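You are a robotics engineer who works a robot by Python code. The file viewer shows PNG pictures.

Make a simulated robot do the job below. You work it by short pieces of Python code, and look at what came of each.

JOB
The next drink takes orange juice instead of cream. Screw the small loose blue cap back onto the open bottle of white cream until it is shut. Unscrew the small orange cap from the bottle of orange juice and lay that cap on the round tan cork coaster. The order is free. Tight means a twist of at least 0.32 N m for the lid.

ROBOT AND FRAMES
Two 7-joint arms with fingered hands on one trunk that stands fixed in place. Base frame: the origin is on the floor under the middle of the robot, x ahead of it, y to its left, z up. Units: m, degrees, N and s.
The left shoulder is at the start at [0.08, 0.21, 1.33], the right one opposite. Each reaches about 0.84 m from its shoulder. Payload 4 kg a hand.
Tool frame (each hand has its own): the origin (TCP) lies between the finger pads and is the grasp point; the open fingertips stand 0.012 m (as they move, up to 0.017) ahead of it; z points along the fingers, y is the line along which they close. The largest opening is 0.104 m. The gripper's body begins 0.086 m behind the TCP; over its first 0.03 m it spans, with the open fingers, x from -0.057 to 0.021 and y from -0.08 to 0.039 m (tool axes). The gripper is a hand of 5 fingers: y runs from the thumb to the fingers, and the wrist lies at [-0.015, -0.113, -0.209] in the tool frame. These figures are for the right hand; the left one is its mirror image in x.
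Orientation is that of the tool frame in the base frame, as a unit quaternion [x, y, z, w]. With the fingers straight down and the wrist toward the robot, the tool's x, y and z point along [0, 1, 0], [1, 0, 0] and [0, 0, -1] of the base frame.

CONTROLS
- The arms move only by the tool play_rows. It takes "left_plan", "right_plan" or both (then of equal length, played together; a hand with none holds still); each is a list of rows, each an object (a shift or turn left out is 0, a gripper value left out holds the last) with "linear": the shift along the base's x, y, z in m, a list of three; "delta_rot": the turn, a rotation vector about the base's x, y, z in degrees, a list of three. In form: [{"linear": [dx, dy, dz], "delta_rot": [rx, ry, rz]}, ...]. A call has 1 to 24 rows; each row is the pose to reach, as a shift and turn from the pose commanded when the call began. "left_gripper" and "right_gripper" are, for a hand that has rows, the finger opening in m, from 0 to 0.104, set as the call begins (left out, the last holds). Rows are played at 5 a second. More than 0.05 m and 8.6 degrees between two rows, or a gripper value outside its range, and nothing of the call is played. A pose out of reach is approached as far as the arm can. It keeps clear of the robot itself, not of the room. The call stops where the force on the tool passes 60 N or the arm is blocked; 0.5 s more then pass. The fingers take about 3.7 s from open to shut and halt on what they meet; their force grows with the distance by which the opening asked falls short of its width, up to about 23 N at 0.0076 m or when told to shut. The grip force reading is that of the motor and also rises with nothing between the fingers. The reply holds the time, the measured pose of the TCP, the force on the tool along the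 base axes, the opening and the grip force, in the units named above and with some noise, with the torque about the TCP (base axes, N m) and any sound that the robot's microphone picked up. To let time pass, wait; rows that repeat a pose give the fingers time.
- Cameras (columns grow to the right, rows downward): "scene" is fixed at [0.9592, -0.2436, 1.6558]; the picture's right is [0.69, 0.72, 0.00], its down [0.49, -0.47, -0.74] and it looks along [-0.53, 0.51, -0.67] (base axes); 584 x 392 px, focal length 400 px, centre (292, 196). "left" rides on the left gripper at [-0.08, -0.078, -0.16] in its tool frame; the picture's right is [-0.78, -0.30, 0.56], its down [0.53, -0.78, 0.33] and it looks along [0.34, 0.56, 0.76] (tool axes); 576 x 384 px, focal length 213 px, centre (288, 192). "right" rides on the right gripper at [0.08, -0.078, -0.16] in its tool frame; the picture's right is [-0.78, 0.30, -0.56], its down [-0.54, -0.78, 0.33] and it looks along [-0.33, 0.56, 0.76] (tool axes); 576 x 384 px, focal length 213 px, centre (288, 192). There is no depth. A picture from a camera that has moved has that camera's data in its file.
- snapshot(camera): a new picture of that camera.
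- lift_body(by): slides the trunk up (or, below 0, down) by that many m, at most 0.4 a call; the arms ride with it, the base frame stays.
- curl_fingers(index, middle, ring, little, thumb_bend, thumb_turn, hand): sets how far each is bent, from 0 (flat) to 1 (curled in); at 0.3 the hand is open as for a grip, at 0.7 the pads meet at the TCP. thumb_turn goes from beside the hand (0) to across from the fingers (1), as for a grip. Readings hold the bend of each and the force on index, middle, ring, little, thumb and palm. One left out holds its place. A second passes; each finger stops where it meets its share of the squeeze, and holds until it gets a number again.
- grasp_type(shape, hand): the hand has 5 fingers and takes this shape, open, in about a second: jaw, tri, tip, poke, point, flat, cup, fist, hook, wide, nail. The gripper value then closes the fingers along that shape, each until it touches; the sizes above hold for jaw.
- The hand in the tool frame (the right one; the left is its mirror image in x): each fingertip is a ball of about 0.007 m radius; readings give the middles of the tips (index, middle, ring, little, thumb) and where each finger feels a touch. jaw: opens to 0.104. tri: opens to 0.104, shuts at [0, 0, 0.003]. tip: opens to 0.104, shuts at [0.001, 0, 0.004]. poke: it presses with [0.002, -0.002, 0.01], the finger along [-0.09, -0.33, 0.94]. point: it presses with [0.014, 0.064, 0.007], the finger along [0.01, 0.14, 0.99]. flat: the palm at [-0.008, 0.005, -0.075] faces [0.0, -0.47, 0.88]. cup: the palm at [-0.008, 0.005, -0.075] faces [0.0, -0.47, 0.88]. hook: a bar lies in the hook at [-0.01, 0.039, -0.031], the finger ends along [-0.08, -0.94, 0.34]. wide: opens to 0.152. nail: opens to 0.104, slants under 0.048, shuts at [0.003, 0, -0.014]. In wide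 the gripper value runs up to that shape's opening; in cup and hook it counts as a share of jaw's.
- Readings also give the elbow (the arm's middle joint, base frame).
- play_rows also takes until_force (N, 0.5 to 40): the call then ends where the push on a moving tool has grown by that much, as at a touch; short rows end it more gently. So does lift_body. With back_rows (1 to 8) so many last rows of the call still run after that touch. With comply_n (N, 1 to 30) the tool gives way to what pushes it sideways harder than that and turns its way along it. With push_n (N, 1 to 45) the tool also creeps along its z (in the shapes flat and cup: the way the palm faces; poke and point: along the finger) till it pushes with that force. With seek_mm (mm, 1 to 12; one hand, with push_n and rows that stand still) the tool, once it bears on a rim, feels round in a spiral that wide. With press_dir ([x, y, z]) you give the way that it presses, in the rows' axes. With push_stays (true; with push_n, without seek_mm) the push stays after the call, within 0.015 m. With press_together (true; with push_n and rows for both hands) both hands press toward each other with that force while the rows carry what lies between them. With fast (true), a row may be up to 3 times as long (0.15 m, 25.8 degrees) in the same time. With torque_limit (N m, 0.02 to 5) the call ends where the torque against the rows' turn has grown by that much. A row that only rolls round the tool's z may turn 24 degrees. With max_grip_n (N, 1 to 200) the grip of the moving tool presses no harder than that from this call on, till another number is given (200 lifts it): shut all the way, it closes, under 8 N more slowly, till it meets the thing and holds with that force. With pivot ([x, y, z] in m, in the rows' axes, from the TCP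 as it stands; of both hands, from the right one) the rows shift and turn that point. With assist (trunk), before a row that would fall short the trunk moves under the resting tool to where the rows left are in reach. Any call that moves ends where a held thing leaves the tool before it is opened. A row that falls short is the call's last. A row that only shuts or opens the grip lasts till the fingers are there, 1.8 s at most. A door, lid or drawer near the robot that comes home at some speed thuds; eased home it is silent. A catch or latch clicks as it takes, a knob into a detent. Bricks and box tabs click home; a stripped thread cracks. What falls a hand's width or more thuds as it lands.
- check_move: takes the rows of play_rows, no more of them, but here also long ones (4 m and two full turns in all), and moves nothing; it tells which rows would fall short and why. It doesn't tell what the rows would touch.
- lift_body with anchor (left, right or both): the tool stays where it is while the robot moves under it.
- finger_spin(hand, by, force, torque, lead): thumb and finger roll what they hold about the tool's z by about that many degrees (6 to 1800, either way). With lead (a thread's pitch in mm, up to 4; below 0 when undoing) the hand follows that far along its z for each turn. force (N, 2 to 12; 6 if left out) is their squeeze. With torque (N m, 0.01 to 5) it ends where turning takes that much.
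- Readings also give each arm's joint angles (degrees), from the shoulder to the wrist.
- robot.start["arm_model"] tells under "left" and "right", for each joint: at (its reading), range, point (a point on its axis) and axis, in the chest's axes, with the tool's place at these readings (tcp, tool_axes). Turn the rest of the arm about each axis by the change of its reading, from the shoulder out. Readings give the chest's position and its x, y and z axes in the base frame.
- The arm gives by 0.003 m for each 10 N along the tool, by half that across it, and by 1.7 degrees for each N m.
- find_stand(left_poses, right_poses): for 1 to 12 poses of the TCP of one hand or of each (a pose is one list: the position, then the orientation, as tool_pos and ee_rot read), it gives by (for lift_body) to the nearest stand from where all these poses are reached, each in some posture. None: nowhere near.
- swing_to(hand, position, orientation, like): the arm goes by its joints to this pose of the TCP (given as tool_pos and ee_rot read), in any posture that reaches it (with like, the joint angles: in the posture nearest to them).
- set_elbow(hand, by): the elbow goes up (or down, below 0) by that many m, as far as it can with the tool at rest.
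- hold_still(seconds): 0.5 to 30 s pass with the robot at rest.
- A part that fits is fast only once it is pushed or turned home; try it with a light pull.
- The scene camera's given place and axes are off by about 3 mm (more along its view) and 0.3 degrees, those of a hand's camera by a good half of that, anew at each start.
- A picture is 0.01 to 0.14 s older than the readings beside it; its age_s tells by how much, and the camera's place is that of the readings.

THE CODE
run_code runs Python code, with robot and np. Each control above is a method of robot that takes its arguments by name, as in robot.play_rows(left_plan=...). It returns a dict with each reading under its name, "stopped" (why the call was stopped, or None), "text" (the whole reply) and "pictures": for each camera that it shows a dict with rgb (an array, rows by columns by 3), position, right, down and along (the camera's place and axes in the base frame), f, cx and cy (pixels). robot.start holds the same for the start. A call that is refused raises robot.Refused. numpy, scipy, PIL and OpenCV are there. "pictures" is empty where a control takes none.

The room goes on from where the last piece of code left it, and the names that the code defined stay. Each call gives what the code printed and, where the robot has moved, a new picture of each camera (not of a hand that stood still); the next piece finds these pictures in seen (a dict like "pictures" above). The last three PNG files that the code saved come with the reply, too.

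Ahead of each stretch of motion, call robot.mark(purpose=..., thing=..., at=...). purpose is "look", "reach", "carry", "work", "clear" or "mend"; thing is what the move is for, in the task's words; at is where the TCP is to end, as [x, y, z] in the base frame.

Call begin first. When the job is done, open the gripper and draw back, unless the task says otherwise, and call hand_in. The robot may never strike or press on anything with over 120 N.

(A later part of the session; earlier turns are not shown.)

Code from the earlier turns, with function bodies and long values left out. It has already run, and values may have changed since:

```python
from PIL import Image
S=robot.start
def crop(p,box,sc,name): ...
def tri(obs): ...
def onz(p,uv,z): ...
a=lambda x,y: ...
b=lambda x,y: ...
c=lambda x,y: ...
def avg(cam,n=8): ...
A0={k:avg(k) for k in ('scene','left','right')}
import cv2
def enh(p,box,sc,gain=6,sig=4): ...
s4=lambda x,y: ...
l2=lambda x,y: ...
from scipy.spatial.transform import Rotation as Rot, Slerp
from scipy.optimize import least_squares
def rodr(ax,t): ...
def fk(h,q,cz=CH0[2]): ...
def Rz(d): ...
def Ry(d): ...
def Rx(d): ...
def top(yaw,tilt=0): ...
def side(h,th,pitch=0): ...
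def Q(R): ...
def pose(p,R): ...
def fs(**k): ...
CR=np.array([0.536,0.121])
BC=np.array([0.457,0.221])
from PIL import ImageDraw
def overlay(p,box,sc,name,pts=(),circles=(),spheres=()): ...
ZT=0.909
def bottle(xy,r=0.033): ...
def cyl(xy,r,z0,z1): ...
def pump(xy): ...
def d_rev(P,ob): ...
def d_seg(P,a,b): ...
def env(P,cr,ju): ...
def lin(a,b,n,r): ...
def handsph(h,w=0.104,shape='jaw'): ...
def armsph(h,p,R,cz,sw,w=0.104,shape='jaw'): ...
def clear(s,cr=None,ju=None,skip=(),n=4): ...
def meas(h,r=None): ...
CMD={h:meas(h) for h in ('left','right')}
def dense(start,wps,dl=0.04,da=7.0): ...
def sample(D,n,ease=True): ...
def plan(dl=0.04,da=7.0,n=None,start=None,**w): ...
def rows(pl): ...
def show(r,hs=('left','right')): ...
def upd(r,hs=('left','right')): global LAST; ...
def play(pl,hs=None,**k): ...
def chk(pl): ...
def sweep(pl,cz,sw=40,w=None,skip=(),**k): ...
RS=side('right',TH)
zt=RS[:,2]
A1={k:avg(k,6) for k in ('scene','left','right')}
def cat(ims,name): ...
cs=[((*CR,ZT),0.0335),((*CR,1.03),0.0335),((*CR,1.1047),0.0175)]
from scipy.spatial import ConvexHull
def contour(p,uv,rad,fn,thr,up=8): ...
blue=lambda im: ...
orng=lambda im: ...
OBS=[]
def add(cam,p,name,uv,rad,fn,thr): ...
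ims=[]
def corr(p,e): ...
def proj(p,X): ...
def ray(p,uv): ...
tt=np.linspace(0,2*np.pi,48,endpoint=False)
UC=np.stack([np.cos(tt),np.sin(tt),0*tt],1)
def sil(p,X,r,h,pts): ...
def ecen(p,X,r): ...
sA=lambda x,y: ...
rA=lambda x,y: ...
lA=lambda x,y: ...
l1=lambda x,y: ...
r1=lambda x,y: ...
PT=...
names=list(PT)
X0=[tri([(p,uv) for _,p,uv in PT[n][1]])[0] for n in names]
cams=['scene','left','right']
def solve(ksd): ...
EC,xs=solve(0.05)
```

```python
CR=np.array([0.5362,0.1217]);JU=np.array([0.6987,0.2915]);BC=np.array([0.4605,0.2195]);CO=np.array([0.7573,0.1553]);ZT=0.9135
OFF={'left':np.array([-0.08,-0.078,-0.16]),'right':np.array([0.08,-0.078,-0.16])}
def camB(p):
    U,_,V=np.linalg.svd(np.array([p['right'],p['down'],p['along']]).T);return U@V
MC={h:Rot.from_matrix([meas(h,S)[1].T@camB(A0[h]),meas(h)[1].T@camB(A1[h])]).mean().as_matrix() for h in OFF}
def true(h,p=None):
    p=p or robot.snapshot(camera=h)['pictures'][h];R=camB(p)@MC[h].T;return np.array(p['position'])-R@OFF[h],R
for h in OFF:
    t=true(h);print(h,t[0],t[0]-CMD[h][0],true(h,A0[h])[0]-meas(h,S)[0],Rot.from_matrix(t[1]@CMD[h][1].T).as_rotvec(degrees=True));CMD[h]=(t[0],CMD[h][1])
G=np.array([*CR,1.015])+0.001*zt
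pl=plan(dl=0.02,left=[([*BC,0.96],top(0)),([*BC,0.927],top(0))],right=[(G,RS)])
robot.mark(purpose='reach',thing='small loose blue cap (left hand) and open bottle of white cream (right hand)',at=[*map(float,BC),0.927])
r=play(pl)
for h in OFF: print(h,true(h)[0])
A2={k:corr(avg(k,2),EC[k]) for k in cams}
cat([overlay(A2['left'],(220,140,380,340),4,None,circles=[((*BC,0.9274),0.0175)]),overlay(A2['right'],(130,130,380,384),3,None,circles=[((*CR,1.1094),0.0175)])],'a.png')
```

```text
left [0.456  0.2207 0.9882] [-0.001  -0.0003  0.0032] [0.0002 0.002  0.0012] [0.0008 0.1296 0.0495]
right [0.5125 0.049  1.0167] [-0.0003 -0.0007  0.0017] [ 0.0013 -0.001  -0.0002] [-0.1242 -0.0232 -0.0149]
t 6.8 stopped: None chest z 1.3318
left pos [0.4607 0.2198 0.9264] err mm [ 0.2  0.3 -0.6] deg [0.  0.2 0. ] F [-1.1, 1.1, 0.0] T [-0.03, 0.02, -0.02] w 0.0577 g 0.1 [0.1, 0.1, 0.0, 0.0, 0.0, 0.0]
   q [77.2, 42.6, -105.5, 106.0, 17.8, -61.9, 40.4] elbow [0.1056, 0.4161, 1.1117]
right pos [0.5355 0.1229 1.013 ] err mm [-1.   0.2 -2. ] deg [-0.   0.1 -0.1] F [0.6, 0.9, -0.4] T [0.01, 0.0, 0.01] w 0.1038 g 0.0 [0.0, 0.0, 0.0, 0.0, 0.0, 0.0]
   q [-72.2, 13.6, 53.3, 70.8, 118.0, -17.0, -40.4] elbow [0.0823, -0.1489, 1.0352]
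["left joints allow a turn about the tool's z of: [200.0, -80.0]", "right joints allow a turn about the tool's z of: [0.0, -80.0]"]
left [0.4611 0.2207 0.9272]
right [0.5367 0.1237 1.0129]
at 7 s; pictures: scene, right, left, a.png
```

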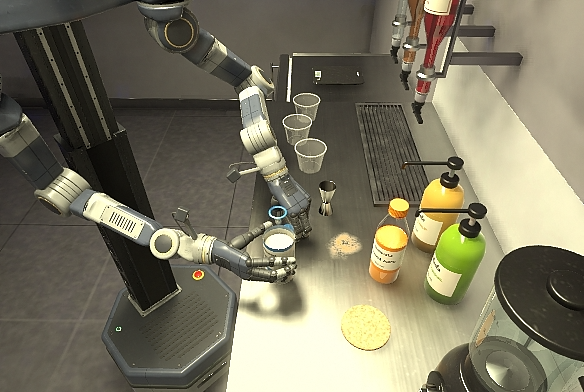

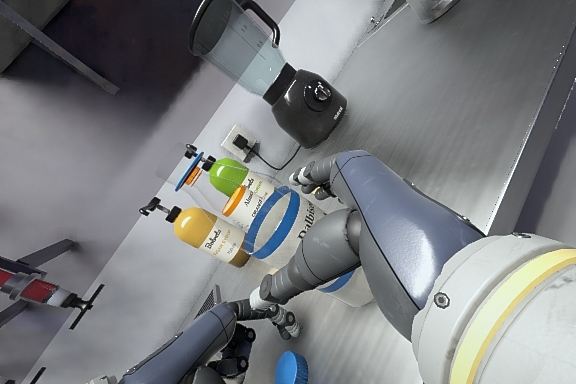

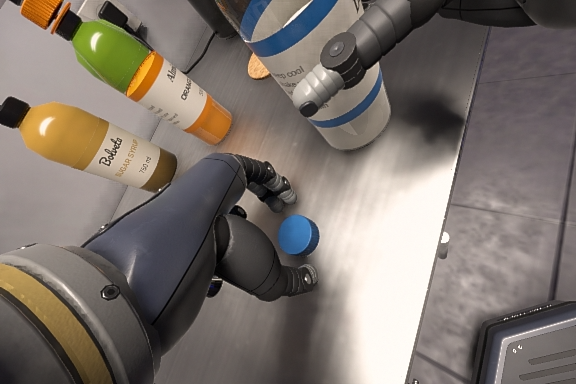

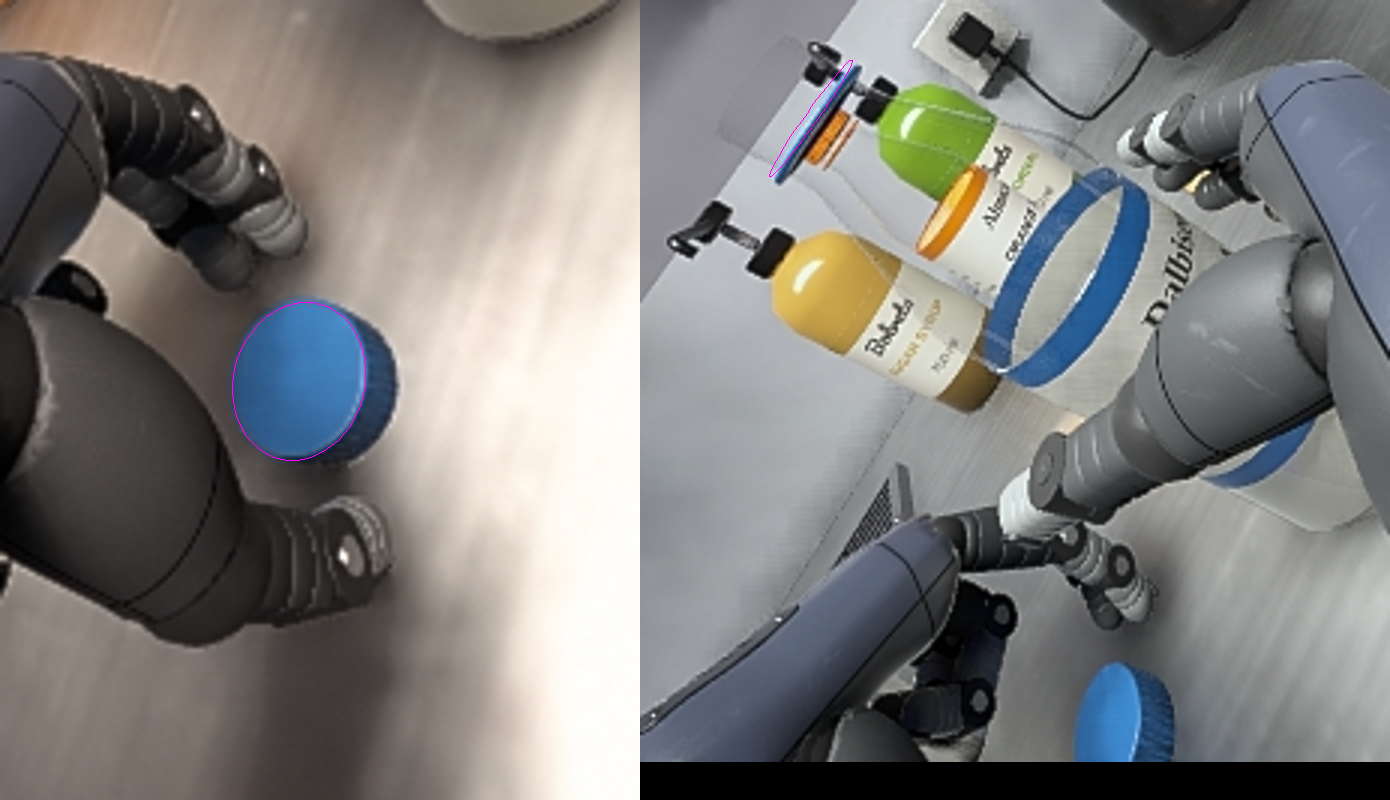

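```python
def still(*hs,n=1): return {h:[CMD[h]]*n for h in hs}
r=play(still('left','right'),left_gripper=0.0,right_gripper=0.0,max_grip_n=14)
print(r['text'])
A3={k:corr(avg(k,3),EC[k]) for k in cams}
cat([overlay(A3['left'],(220,140,380,340),4,None,circles=[((*BC,0.9274),0.0175)]),overlay(A3['right'],(130,130,380,384),3,None,circles=[((*CR,1.108),0.0175)])],'a.png')
cat([overlay(A['scene'],(230,190,330,295),7,None,circles=[((*CR,1.1094),0.0175)]) for A in (A2,A3)],'b.png')
```

```text
t 9.2 stopped: None chest z 1.3318
left pos [0.4607 0.22   0.9264] err mm [ 0.2  0.5 -0.6] deg [0.  0.2 0. ] F [-0.6, 0.1, 0.4] T [0.02, 0.0, 0.01] w 0.0274 g 13.7 [6.8, 6.6, 0.0, 0.1, 12.9, 0.1]
   q [77.2, 42.6, -105.4, 106.0, 17.9, -61.9, 40.4] elbow [0.1056, 0.4161, 1.1117]
right pos [0.5352 0.123  1.0132] err mm [-1.3  0.3 -1.8] deg [-0.2 -0.  -0.1] F [-0.9, 0.4, 0.7] T [-0.03, -0.02, 0.02] w 0.0576 g 13.8 [7.5, 3.4, 1.8, 0.1, 13.4, 0.0]
   q [-72.2, 13.5, 53.2, 70.9, 118.0, -16.9, -40.4] elbow [0.0823, -0.1489, 1.0352]
['left_mean force: [-0.06, 0.11, 0.02]', 'left_touch: [[-0.0085, 0.0157, 0.0036], [0.0053, 0.015, 0.0032], -, -, [-0.0001, -0.0179, 0.0029]]', 'right_mean force: [0.1, -0.13, 0.24]', 'right_touch: [[0.0057, 0.0324, 0.0037], [-0.011, 0.0316, 0.0034], [-0.0281, 0.0324, -0.0002], -, [-0.0003, -0.0314, 0.0037]]', "left joints allow a turn about the tool's z of: [200.0, -80.0]", "right joints allow a turn about the tool's z of: [0.0, -80.0]"]
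clock: 9.2
left_tool_pos: [0.4607, 0.22, 0.9264]
left_ee_rot: [0.707, 0.707, -0.001, -0.001]
left_ft_force: [-0.6, 0.1, 0.4]
left_mean force: [-0.06, 0.11, 0.02]
left_torque: [0.02, 0.0, 0.01]
left_gripper_width: 0.0274
left_grip_force: 13.7
left_shape: tri
left_bend: [0.6, 0.61, 1.0, 1.0, 0.58, 1.0]
left_finger forces: [6.8, 6.6, 0.0, 0.1, 12.9, 0.1]
left_fingertips: [[-0.0083, 0.021, 0.0043], [0.0098, 0.0194, 0.0039], [0.0252, -0.0061, -0.0646], [0.0357, -0.0086, -0.0691], [0.0, -0.0233, 0.0024]]
left_touch: [[-0.0085, 0.0157, 0.0036], [0.0053, 0.015, 0.0032], -, -, [-0.0001, -0.0179, 0.0029]]
left_joint angles: [77.2, 42.6, -105.4, 106.0, 17.9, -61.9, 40.4]
left_elbow: [0.1056, 0.4161, 1.1117]
right_tool_pos: [0.5352, 0.123, 1.0132]
right_ee_rot: [0.573, 0.416, 0.572, -0.414]
right_ft_force: [-0.9, 0.4, 0.7]
right_mean force: [0.1, -0.13, 0.24]
right_torque: [-0.03, -0.02, 0.02]
right_gripper_width: 0.0576
right_grip_force: 13.8
right_shape: jaw
right_bend: [0.47, 0.47, 0.47, 0.48, 0.49, 1.0]
right_finger forces: [7.5, 3.4, 1.8, 0.1, 13.4, 0.0]
right_fingertips: [[0.0061, 0.037, 0.0038], [-0.0107, 0.0362, 0.0041], [-0.0279, 0.0369, -0.0004], [-0.0418, 0.0382, -0.012], [0.0006, -0.0358, 0.0025]]
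right_touch: [[0.0057, 0.0324, 0.0037], [-0.011, 0.0316, 0.0034], [-0.0281, 0.0324, -0.0002], -, [-0.0003, -0.0314, 0.0037]]
right_joint angles: [-72.2, 13.5, 53.2, 70.9, 118.0, -16.9, -40.4]
right_elbow: [0.0823, -0.1489, 1.0352]
left joints allow a turn about the tool's z of: [200.0, -80.0]
right joints allow a turn about the tool's z of: [0.0, -80.0]
trunk travel left (down, up): [-0.705, 0.135]
chest position: [0.0027, 0.0011, 1.3318]
chest axes: [[1.0, 0.0, -0.0018], [0.0, 1.0, -0.001], [0.0018, 0.001, 1.0]]
at 9 s; pictures: scene, right, left, a.png, b.png
```

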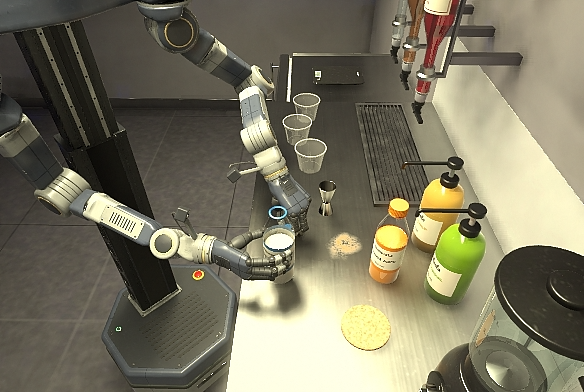

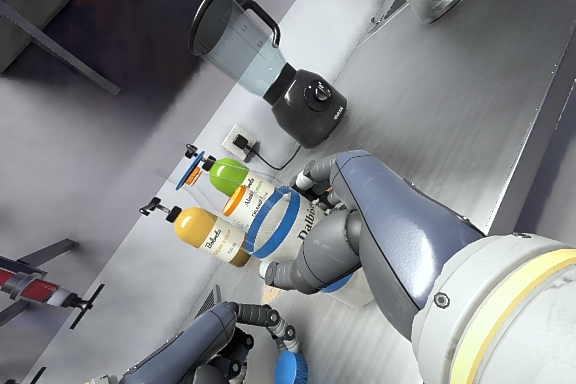

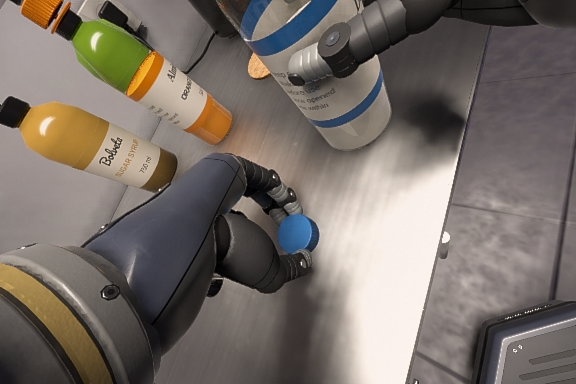

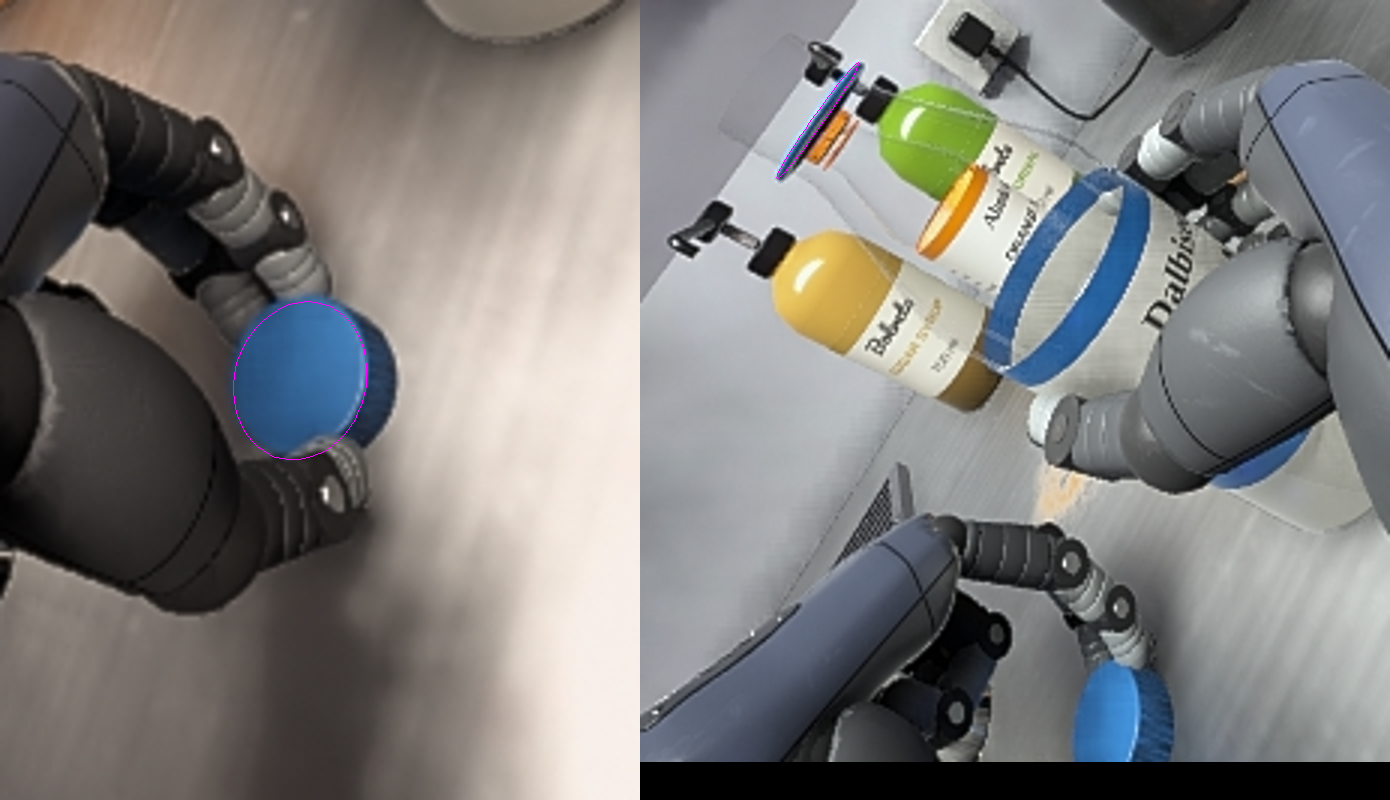

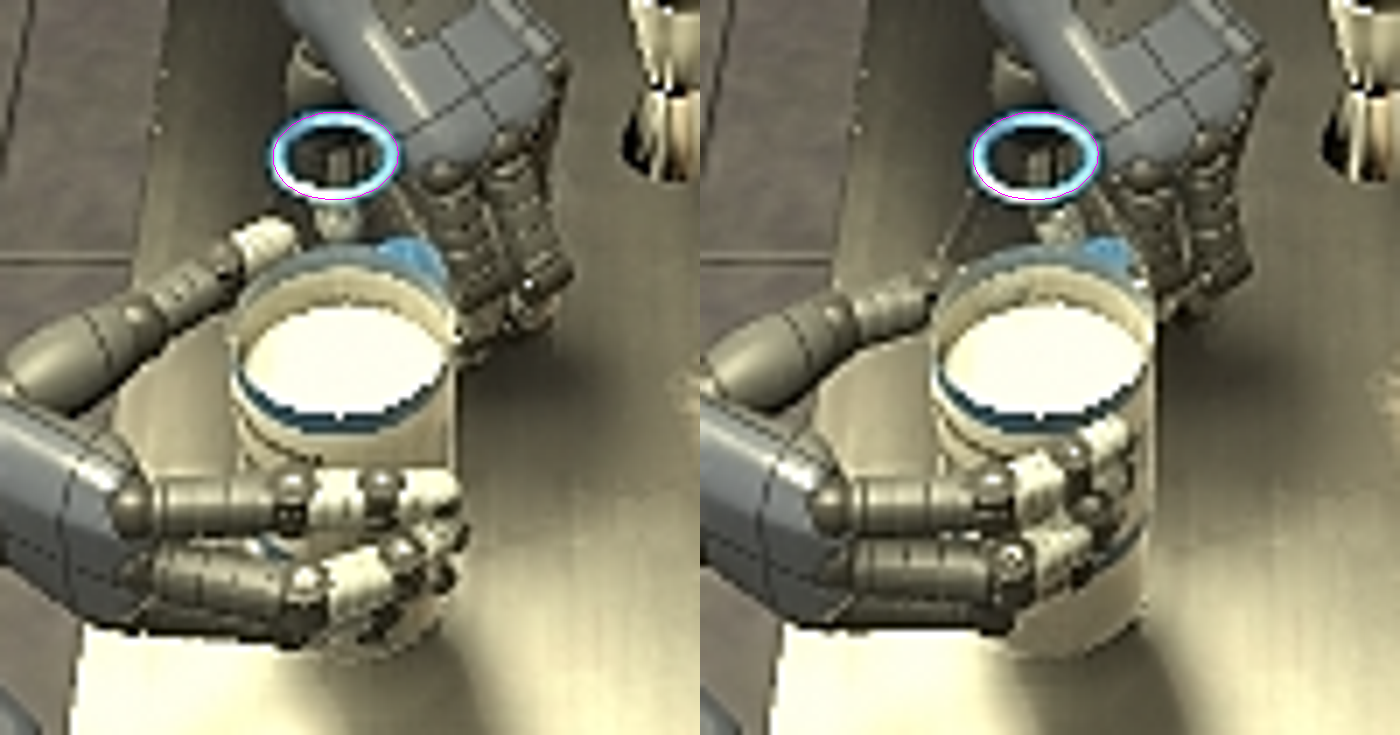

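```python
for A,pp in ((A0,{h:meas(h,S)[0] for h in OFF}),(A1,{'left':np.array([0.457,0.2197,0.988]),'right':np.array([0.5115,0.0492,1.0148])})):
    for h in OFF: A[h]['position']=pp[h]+camB(A[h])@MC[h].T@OFF[h]
EC,xs=solve(0.002)
def look(n=3,ks=cams):
    o={}
    for k in ks:
        p=avg(k,n)
        if k in OFF: p['position']=meas(k)[0]+camB(p)@MC[k].T@OFF[k]
        o[k]=corr(p,EC[k])
    return o
for h in OFF: CMD[h]=(meas(h)[0],CMD[h][1])
ys=list(range(90,-151,-20))
for y0 in (90,70,50):
    pl={'left':[(np.array([*BC,1.15]),top(20))]+[(np.array([*CR,1.14]),top(y)) for y in ys if y<=y0]}
    rw=rows(pl)
    print(y0,robot.check_move(**rw)['text'].split('\n')[0])
for y in ys:
    s,d,E=armsph('left',np.array([*CR,1.13]),top(y),1.33,50,0.04,'tri');print(y,round(d,3),clear(s,skip=('cream',),n=2))
```

```text
ring scene [ 0.2  -0.14]; ring right [-0.11  0.01]; ring left [ 0.14 -0.14]; ring right [ 0.15 -0.  ]; oct scene [0.   0.39]; oct left [0.09 0.33]; oct left [-0.15  0.  ]; oct right [-0.1  -0.19]; oring left [0.02 0.02]; oring right [-0.04 -0.05]; jt scene [0.33 0.15]; jt right [-0.03  0.48]; jt left [-0.17  0.13]; jt right [-0.52 -0.24]; gs scene [-0.01 -0.26]; gs left [-0.02 -0.37]; gs left [0.11 0.13]; ys scene [-0.25 -0.26]; ys left [-0.15 -0.36]; ys left [-0.03  0.16]; ys right [ 0.3  -0.04]; bct left [-0.19 -0.31]; bct left [-0.38 -0.2 ]; bct right [0.02 0.28]; co scene 0.13 0.34; co left 0.32 0.16; co right -0.21 0.18; bc left -0.53 0.17; bc left 0.1 0.39; bc right 0.67 0.28; 
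cost 18.54581416995181
[[-0.0001 -0.0012  0.0001  0.0013 -0.0006  0.0031  0.     -0.    ]
 [-0.0004 -0.0007  0.0021 -0.     -0.0013 -0.004   0.0009  0.003 ]
 [-0.0026  0.0007 -0.0005  0.0004 -0.0006  0.0011  0.0012 -0.0003]]
ring [0.5356 0.1226 1.1075] [0.0013 0.0005 0.0008]
oct [0.6975 0.2918 1.1267] [0.0014 0.0008 0.0009]
oring [0.699  0.293  1.1071] [0.0025 0.0015 0.0009]
jt [0.6976 0.2922 1.0344] [0.0015 0.0008 0.001 ]
gs [0.7428 0.2787 1.1394] [0.0015 0.0008 0.0009]
ys [0.6448 0.377  1.1385] [0.0015 0.0009 0.0009]
bct [0.4605 0.2199 0.9265] [0.0013 0.0008 0.0012]
[0.7562 0.1562 0.9177 0.0505 0.0174 0.0144]
90 every row is in reach
70 every row is in reach
50 every row is in reach
90 0.483 [(0.174, 'juice'), (0.2, 'jig')]
70 0.444 [(0.168, 'juice'), (0.183, 'jig')]
50 0.405 [(0.167, 'juice'), (0.17, 'jig')]
30 0.373 [(0.164, 'jig'), (0.167, 'juice')]
10 0.353 [(0.153, 'cups'), (0.168, 'juice')]
-10 0.35 [(0.145, 'cups'), (0.16, 'juice')]
-30 0.364 [(0.146, 'cups'), (0.159, 'juice')]
-50 0.393 [(0.153, 'cups'), (0.165, 'juice')]
-70 0.43 [(0.164, 'cups'), (0.168, 'juice')]
-90 0.47 [(0.178, 'juice'), (0.181, 'cups')]
-110 0.507 [(0.171, 'juice'), (0.191, 'gsp')]
-130 0.539 [(0.171, 'juice'), (0.186, 'gsp')]
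-150 0.561 [(0.174, 'juice'), (0.179, 'blend')]
at 9 s; pictures: scene
```

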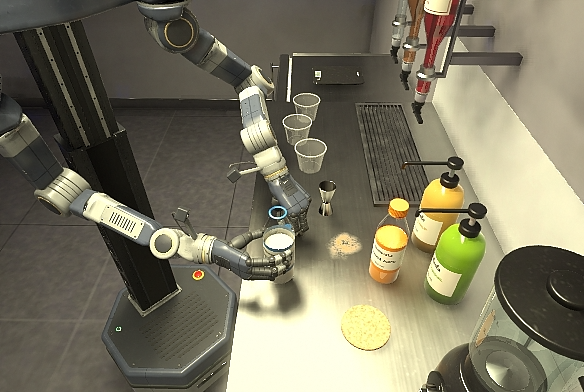

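```python
CR=np.array([0.5356,0.1226]);JU=np.array([0.6976,0.292]);CO=np.array([0.7562,0.1562]);ZT=0.912
Y0=100
pl=plan(da=7.5,left=[([0.4605,0.221,0.99],top(3)),([0.47,0.205,1.13],top(35)),([0.52,0.143,1.168],top(80)),([*CR,1.146],top(Y0))])
chk(pl);sweep({'left':pl['left'],'right':[CMD['right']]*len(pl['left'])},1.33,50,w={'left':0.035})
t=robot.check_move(**rows({'left':pl['left'][1::2]+[(np.array([*CR,1.13]),top(y)) for y in range(Y0,-171,-30)]}))['text'].split('\n')[0];print(t)
ok=all(clear(armsph('left',*x,1.33,50,0.035,'tri')[0],skip=('table',))[0][0]>0.006 for x in pl['left'])
if ok and 'every row' in robot.check_move(**rows(pl))['text']:
    robot.mark(purpose='carry',thing='small loose blue cap',at=[*map(float,CR),1.146])
    r=play(pl,hs=('left','right'))
    A4=look()
    p=meas('left')[0]
    cs=[((*CR,1.1075),0.0175),((*CR,1.124),0.0148),(p,0.0175),(p-[0,0,0.0144],0.0175)]
    cat([overlay(A4['left'],(260,195,350,285),8,None,circles=cs),overlay(A4['right'],(110,95,220,205),7,None,circles=cs)],'a.png')
    overlay(A4['scene'],(250,175,310,235),12,'b.png',circles=cs)
```

```text
17 rows; ['every row is in reach']
0 ('l', [0.461, 0.221, 0.947], 0.318, [(0.022, 'table'), (0.048, 'jig')]) ('r', [0.535, 0.123, 1.013], 0.467, [(0.017, 'cream'), (0.042, 'table')]) 0.045
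1 ('l', [0.461, 0.221, 0.985], 0.298, [(0.053, 'cream'), (0.053, 'jig')]) ('r', [0.535, 0.123, 1.013], 0.467, [(0.017, 'cream'), (0.042, 'table')]) 0.054
2 ('l', [0.461, 0.22, 1.023], 0.283, [(0.057, 'cream'), (0.076, 'jig')]) ('r', [0.535, 0.123, 1.013], 0.467, [(0.017, 'cream'), (0.042, 'table')]) 0.055
3 ('l', [0.463, 0.217, 1.061], 0.274, [(0.065, 'cream'), (0.103, 'jig')]) ('r', [0.535, 0.123, 1.013], 0.467, [(0.017, 'cream'), (0.042, 'table')]) 0.067
4 ('l', [0.465, 0.213, 1.092], 0.274, [(0.071, 'cream'), (0.117, 'cups')]) ('r', [0.535, 0.123, 1.013], 0.467, [(0.017, 'cream'), (0.042, 'table')]) 0.085
5 ('l', [0.467, 0.209, 1.115], 0.281, [(0.075, 'cream'), (0.124, 'cups')]) ('r', [0.535, 0.123, 1.013], 0.467, [(0.017, 'cream'), (0.042, 'table')]) 0.099
6 ('l', [0.47, 0.205, 1.13], 0.292, [(0.074, 'cream'), (0.133, 'cups')]) ('r', [0.535, 0.123, 1.013], 0.467, [(0.017, 'cream'), (0.042, 'table')]) 0.107
7 ('l', [0.474, 0.199, 1.139], 0.308, [(0.07, 'cream'), (0.142, 'cups')]) ('r', [0.535, 0.123, 1.013], 0.467, [(0.017, 'cream'), (0.042, 'table')]) 0.112
8 ('l', [0.481, 0.191, 1.147], 0.328, [(0.061, 'cream'), (0.156, 'cups')]) ('r', [0.535, 0.123, 1.013], 0.467, [(0.017, 'cream'), (0.042, 'table')]) 0.116
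9 ('l', [0.489, 0.18, 1.155], 0.353, [(0.048, 'cream'), (0.17, 'jig')]) ('r', [0.535, 0.123, 1.013], 0.467, [(0.017, 'cream'), (0.042, 'table')]) 0.121
10 ('l', [0.499, 0.169, 1.161], 0.38, [(0.037, 'cream'), (0.174, 'jig')]) ('r', [0.535, 0.123, 1.013], 0.467, [(0.017, 'cream'), (0.042, 'table')]) 0.126
11 ('l', [0.509, 0.157, 1.166], 0.408, [(0.03, 'cream'), (0.181, 'juice')]) ('r', [0.535, 0.123, 1.013], 0.467, [(0.017, 'cream'), (0.042, 'table')]) 0.132
12 ('l', [0.518, 0.146, 1.168], 0.434, [(0.028, 'cream'), (0.183, 'juice')]) ('r', [0.535, 0.123, 1.013], 0.467, [(0.017, 'cream'), (0.042, 'table')]) 0.134
13 ('l', [0.524, 0.138, 1.166], 0.458, [(0.026, 'cream'), (0.184, 'juice')]) ('r', [0.535, 0.123, 1.013], 0.467, [(0.017, 'cream'), (0.042, 'table')]) 0.134
14 ('l', [0.53, 0.13, 1.159], 0.479, [(0.019, 'cream'), (0.184, 'juice')]) ('r', [0.535, 0.123, 1.013], 0.467, [(0.017, 'cream'), (0.042, 'table')]) 0.125
15 ('l', [0.534, 0.125, 1.151], 0.494, [(0.011, 'cream'), (0.184, 'juice')]) ('r', [0.535, 0.123, 1.013], 0.467, [(0.017, 'cream'), (0.042, 'table')]) 0.115
16 ('l', [0.536, 0.123, 1.146], 0.501, [(0.007, 'cream'), (0.184, 'juice')]) ('r', [0.535, 0.123, 1.013], 0.467, [(0.017, 'cream'), (0.042, 'table')]) 0.109
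every row is in reach
t 13.0 stopped: None chest z 1.3303
left pos [0.5351 0.1214 1.1459] err mm [-0.5 -1.2 -0.1] deg [ 0.1  0.4 -0.1] F [0.1, -0.3, -0.2] T [0.01, 0.02, 0.01] w 0.0274 g 13.9 [7.2, 6.4, 0.1, 0.1, 13.0, 0.0]
   q [4.3, 102.6, -106.5, 59.2, 91.0, -115.3, 148.7] elbow [0.3693, 0.2519, 1.4024]
right pos [0.5353 0.1225 1.0135] err mm [ 0.1 -0.5  0.3] deg [-0.   0.1 -0.1] F [-0.4, 0.7, 0.1] T [-0.01, 0.02, 0.01] w 0.0576 g 14.3 [7.4, 3.8, 2.0, 0.0, 13.9, 0.1]
   q [-72.5, 13.4, 53.2, 71.1, 118.2, -16.7, -40.3] elbow [0.0803, -0.1512, 1.0361]
['left_touch: [[-0.0081, 0.0161, 0.0027], [0.0055, 0.015, 0.0029], -, -, [-0.0006, -0.0179, 0.0026]]', 'right_touch: [[0.0063, 0.0314, 0.0039], [-0.0116, 0.0314, 0.0044], [-0.0268, 0.0316, -0.0001], -, [0.0004, -0.0316, 0.003]]', "left joints allow a turn about the tool's z of: [60.0, -40.0]"]
at 13 s; pictures: scene, left, a.png, b.png
```

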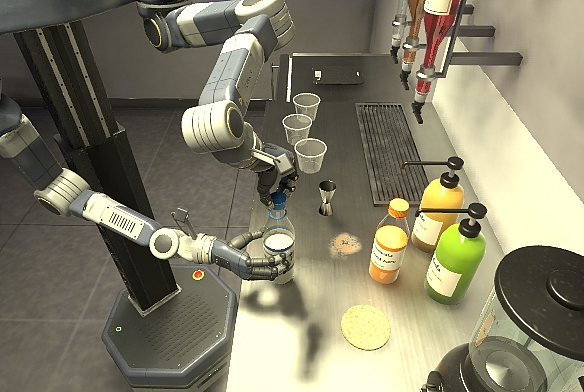

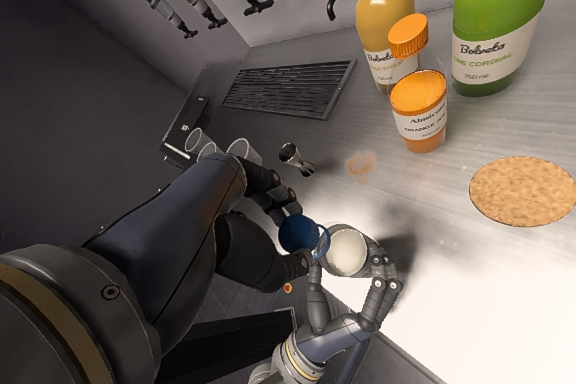

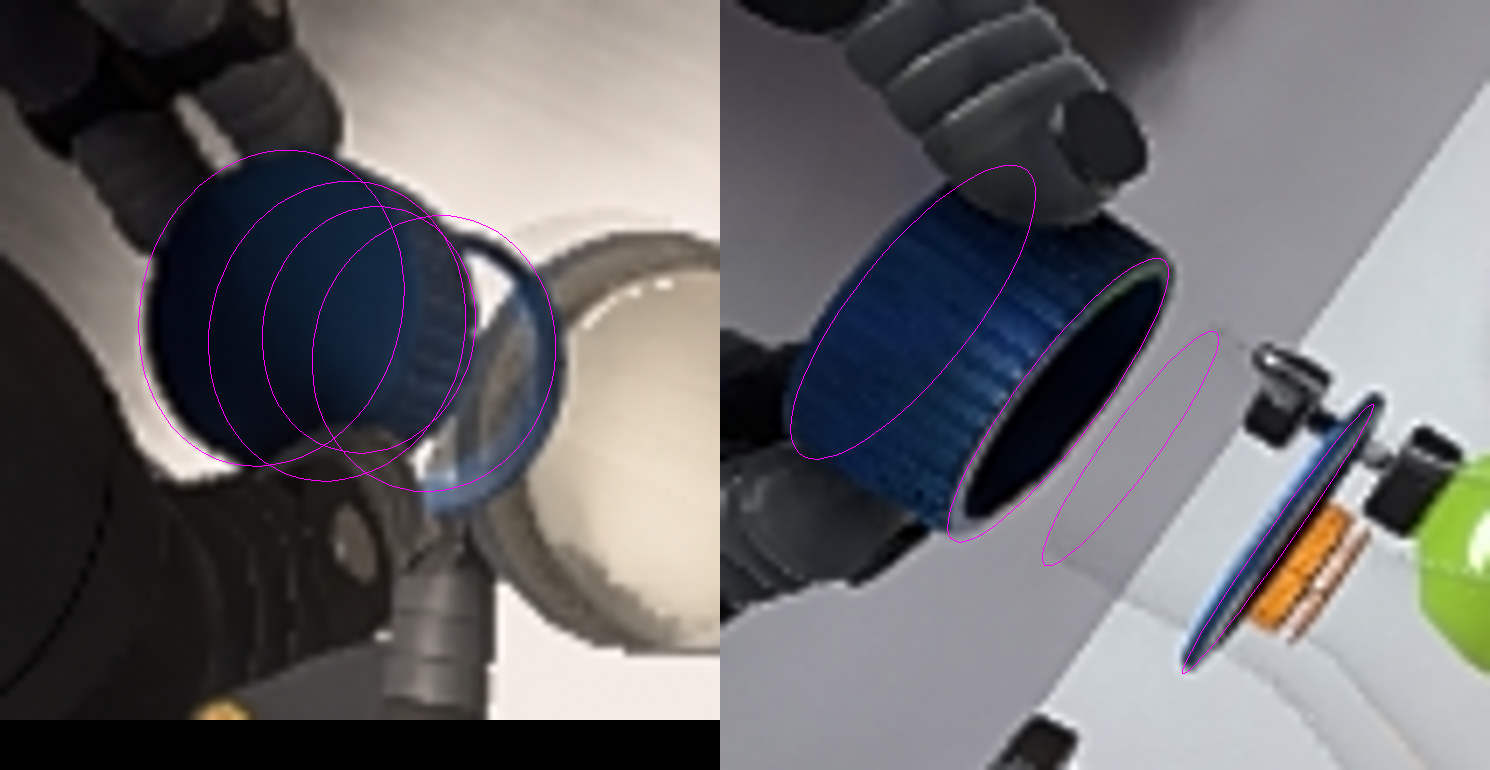

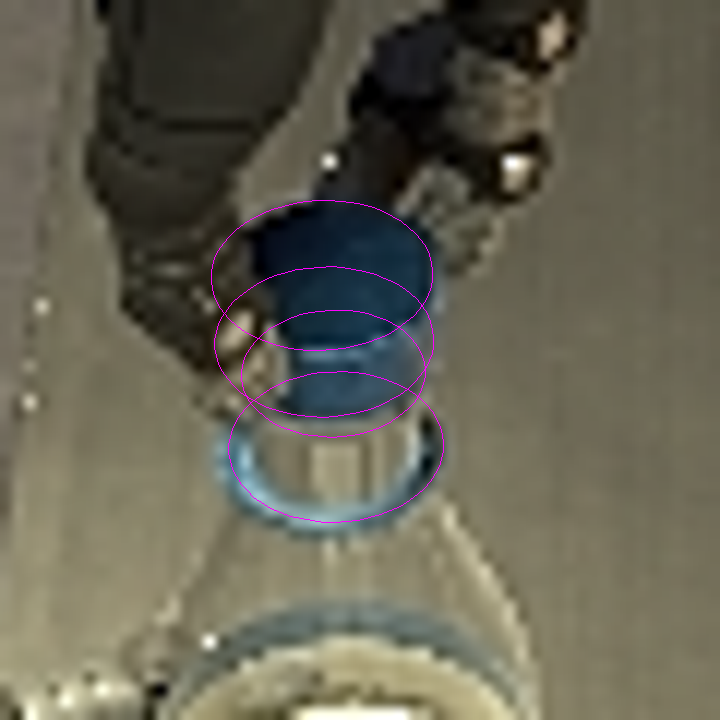

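```python
p0=CMD['left'][0].copy();m0=meas('left')[0]
d=np.array([-0.0003,-0.0009,0])
pl={'left':[(p0+d-[0,0,z],top(Y0)) for z in (0.003,0.006,0.008,0.010,0.012,0.0135,0.015,0.016,0.017,0.018,0.019,0.020)]}
robot.mark(purpose='carry',thing='small loose blue cap',at=[0.5348,0.1205,1.13])
r=play(pl,hs=('left','right'),until_force=3)
CMD['left']=(CMD['left'][0],top(Y0))
def capview(C,h=0.0144,dz=0.0):
    A=look();p=meas('left')[0]+[0,0,dz]
    cs=[((*C,1.1075),0.0175),(p,0.0175),(p-[0,0,h],0.0175)]
    cat([overlay(A['left'],(260,195,350,285),8,None,circles=cs),overlay(A['right'],(110,95,220,205),7,None,circles=cs)],'a.png');return A
A5=capview((0.5348,0.1205))
print(robot.check_move(**rows({'left':[(CMD['left'][0],top(y)) for y in range(Y0-15,-171,-15)]}))['text'].split('\n')[0])
```

```text
t 16.0 stopped: stopped in row 12 (left hand): the force on the tool changed by as much as was asked; the commanded pose now lies on the row's line, as far along as the tool got chest z 1.3302
left pos [0.5354 0.1206 1.1289] err mm [0. 0. 0.] deg [0. 0. 0.] F [-0.6, 0.3, 0.5] T [0.05, -0.04, -0.03] w 0.0275 g 14.1 [7.3, 7.3, 0.1, 0.0, 13.6, 0.0]
   q [2.7, 104.2, -114.2, 59.3, 96.7, -109.9, 149.2] elbow [0.3686, 0.2407, 1.4107]
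right pos [0.5353 0.1232 1.0148] err mm [0.1 0.2 1.6] deg [-0.   0.1 -0.1] F [0.5, -0.4, -0.2] T [0.01, 0.04, 0.02] w 0.0576 g 13.8 [7.8, 4.0, 2.0, 0.0, 13.4, 0.0]
   q [-72.4, 13.5, 53.4, 70.9, 118.3, -16.9, -40.6] elbow [0.081, -0.1509, 1.0372]
['left_touch: [[-0.0082, 0.016, 0.0033], [0.0053, 0.0151, 0.0025], -, -, [0.0005, -0.0183, 0.0022]]', 'right_touch: [[0.0057, 0.033, 0.004], [-0.0107, 0.0325, 0.0038], [-0.027, 0.0312, 0.0004], -, [-0.0003, -0.0307, 0.0031]]', "left joints allow a turn about the tool's z of: [50.0, -40.0]", "stopped in row 12 (left hand): the force on the tool changed by as much as was asked; the commanded pose now lies on the row's line, as far along as the tool got"]
left hand would fall short: row 13, 14, 15, 16, 17, 18 (row 13: joint 3, 6, 7 at its end (1 is at the shoulder); short by 0.001 m and 116.0 degrees; another posture of the arm reaches the last pose; with assist the robot looks for a place from which the rows are in reach)
at 16 s; pictures: scene, left, a.png
```

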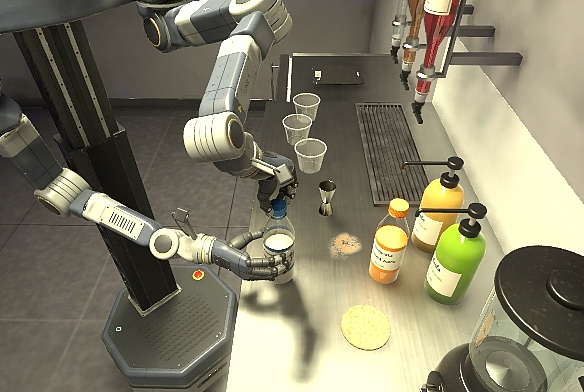

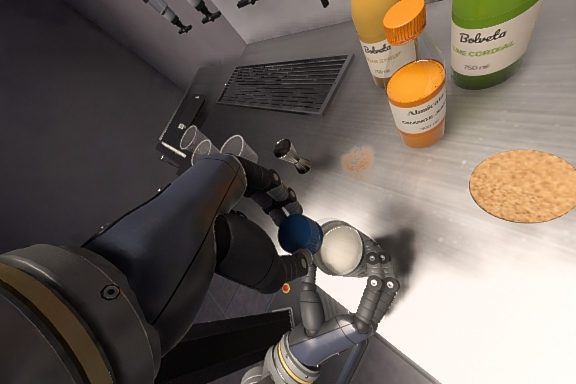

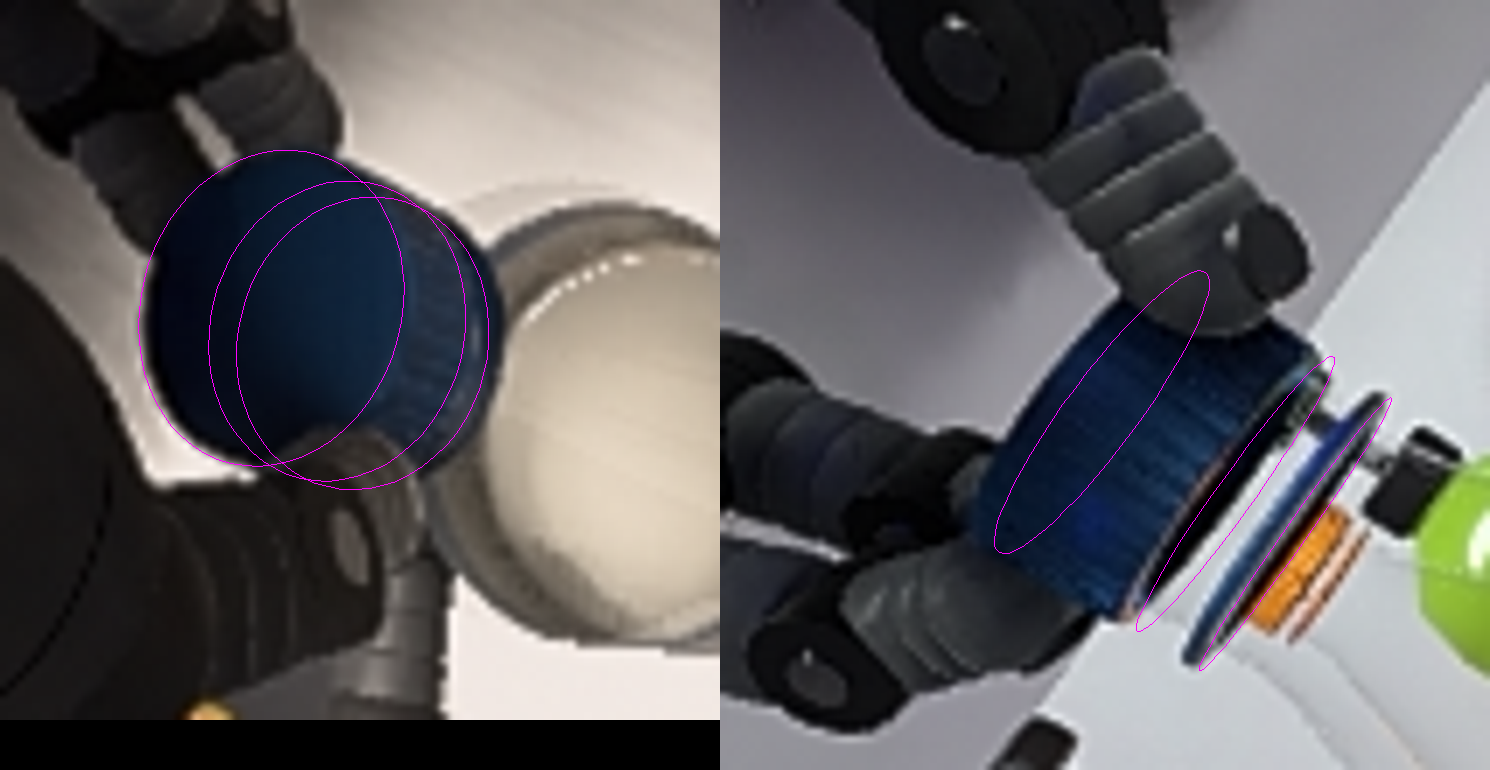

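```python
for st in (8,10,11):
    ys=[Y0-st*i for i in range(1,25)]
    t=robot.check_move(**rows({'left':[(CMD['left'][0],top(y)) for y in ys if Y0-y<179]}))['text'].split('\n')[0];print(st,t)
    t=robot.check_move(left_plan=[{'delta_rot':[0,0,-st*i]} for i in range(1,25)])['text'].split('\n')[0];print(st,t)
```

```text
8 every row is in reach
8 every row is in reach
10 every row is in reach
10 every row is in reach
11 every row is in reach
11 every row is in reach
at 16 s; pictures: scene
```

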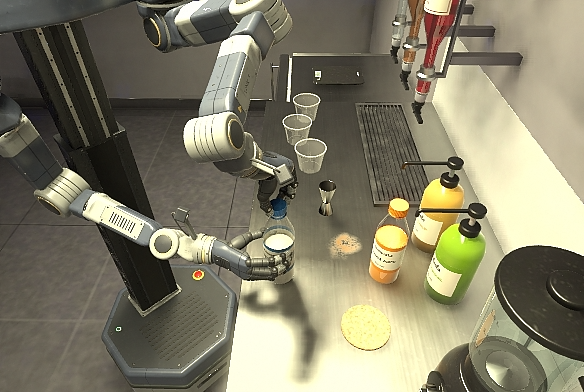

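```python
def yaw(h='left'):
    R=meas(h)[1];return float(np.degrees(np.arctan2(R[1,1],R[0,1])))
def twist(a,step=10,dz=0.0,dxy=(0,0),**k):
    n=int(np.ceil(abs(a)/step));w=np.ones(n)
    if n>=6 and n<24: w=np.r_[0.5,np.ones(n-1),0.5]
    s=np.cumsum(w)/w.sum()
    r=robot.play_rows(left_plan=[{'linear':[float(dxy[0]*x),float(dxy[1]*x),float(dz*x)],'delta_rot':[0,0,float(a*x)]} for x in s],**k)
    if r['stopped'] or 'push_n' in k:
        R=meas('left',r)[1];CMD['left']=(meas('left',r)[0],top(np.degrees(np.arctan2(R[1,1],R[0,1]))) if r['stopped'] else Rz(a)@CMD['left'][1])
    else: CMD['left']=(CMD['left'][0]+[dxy[0],dxy[1],dz],Rz(a)@CMD['left'][1])
    upd(r);print('yaw',yaw());return r
robot.mark(purpose='work',thing='small loose blue cap',at=[0.535,0.1206,1.127])
r=twist(-200,step=10,push_n=3,torque_limit=0.25)
A6=capview((0.5348,0.1205))
```

```text
t 20.6 stopped: None chest z 1.3289
left pos [0.5365 0.1209 1.1252] err mm [0. 0. 0.] deg [-0.4  0.2 -0.1] F [2.3, -0.1, 2.4] T [0.03, 0.03, 0.02] w 0.0276 g 13.8 [7.3, 7.7, 0.0, 0.1, 13.6, 0.1]
   q [34.0, 86.6, -82.8, 63.6, 119.1, -82.5, -71.9] elbow [0.3145, 0.395, 1.3088]
right pos [0.5357 0.1232 1.0148] err mm [0.5 0.2 1.6] deg [-0.1 -0.2 -0.1] F [-2.3, 0.7, 1.4] T [-0.02, -0.01, 0.03] w 0.0578 g 13.6 [7.1, 3.4, 1.7, 0.1, 14.5, 0.0]
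   q [-72.3, 13.3, 52.8, 71.6, 117.8, -16.3, -39.7] elbow [0.0828, -0.1515, 1.0309]
['left_touch: [[-0.0076, 0.0164, 0.003], [0.0063, 0.0152, 0.0034], -, -, [-0.0001, -0.0174, 0.0016]]', 'right_touch: [[0.0068, 0.0322, 0.0041], [-0.0112, 0.0319, 0.0044], [-0.0277, 0.032, 0.0008], -, [0.0005, -0.0318, 0.0028]]', "left joints allow a turn about the tool's z of: [60.0, -60.0]"]
yaw -100.09803228477294
at 21 s; pictures: scene, left, a.png
```

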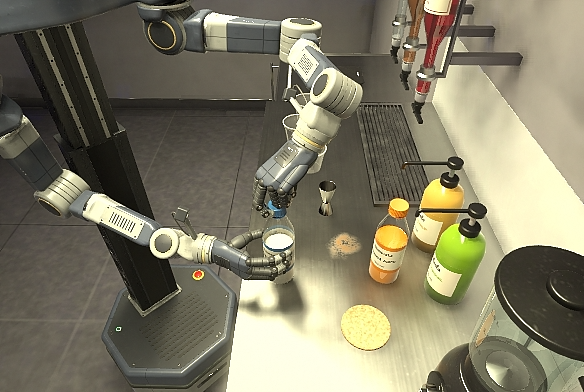

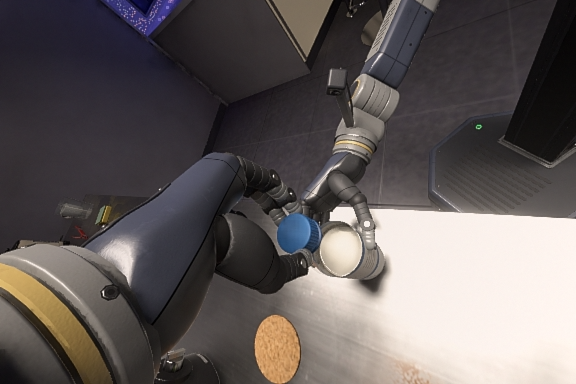

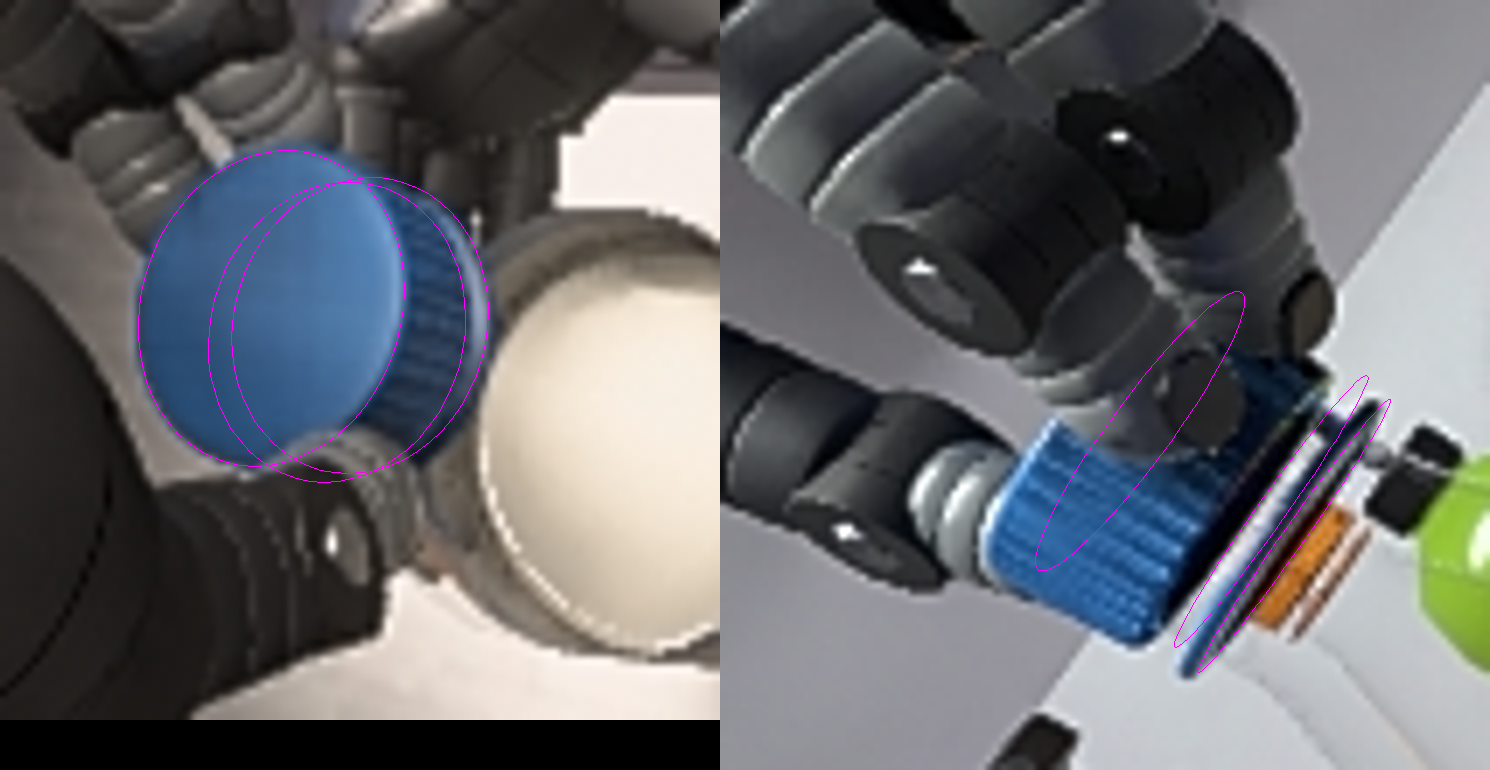

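```python
robot.mark(purpose='work',thing='small loose blue cap',at=[0.535,0.1206,1.127])
r=play(still('left'),left_gripper=0.046)
r=twist(175,step=15,dz=0.0005)
A7=capview((0.5348,0.1205))
```

```text
t 22.6 stopped: None chest z 1.329
left pos [0.5365 0.1206 1.1246] err mm [ 0.  -0.3 -0.6] deg [-0.3  0.   0. ] F [0.0, -0.4, -0.1] T [0.01, 0.02, 0.02] w 0.0466 g 0.1 [0.0, 0.1, 0.1, 0.1, 0.1, 0.0]
   q [34.0, 86.5, -82.9, 63.7, 118.9, -82.4, -71.6] elbow [0.3145, 0.395, 1.3088]
['left_mean force: [0.4, 0.06, 0.55]', 'right_mean force: [-0.84, 0.68, 0.15]', 'right_touch: [[0.0056, 0.0311, 0.0029], [-0.0104, 0.032, 0.004], [-0.0274, 0.0315, 0.0005], -, [0.0001, -0.0304, 0.0031]]', "left joints allow a turn about the tool's z of: [70.0, -60.0]"]
t 25.7 stopped: None chest z 1.3304
left pos [0.5359 0.1212 1.1255] err mm [-0.6  0.3 -0.2] deg [0.  0.1 0.2] F [-0.1, -0.9, -0.2] T [-0.01, -0.03, 0.03] w 0.0466 g 0.1 [0.0, 0.1, 0.0, 0.0, 0.0, 0.1]
   q [9.9, 102.7, -106.0, 74.3, 81.2, -105.5, 135.2] elbow [0.3654, 0.2801, 1.4037]
right pos [0.5358 0.1227 1.0144] err mm [ 0.6 -0.3  1.2] deg [-0.1 -0.2 -0.1] F [1.0, 0.0, 0.4] T [0.01, -0.03, 0.0] w 0.0581 g 14.1 [7.2, 4.0, 2.1, 0.1, 13.4, 0.0]
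   q [-72.6, 13.5, 53.6, 70.9, 118.4, -17.0, -40.7] elbow [0.0809, -0.1482, 1.0389]
['right_touch: [[0.0067, 0.0325, 0.0037], [-0.0099, 0.0316, 0.004], [-0.0265, 0.0321, -0.0004], -, [-0.0005, -0.0314, 0.0027]]', "left joints allow a turn about the tool's z of: [60.0, -70.0]"]
yaw 75.18164657327596
at 26 s; pictures: scene, left, a.png
```

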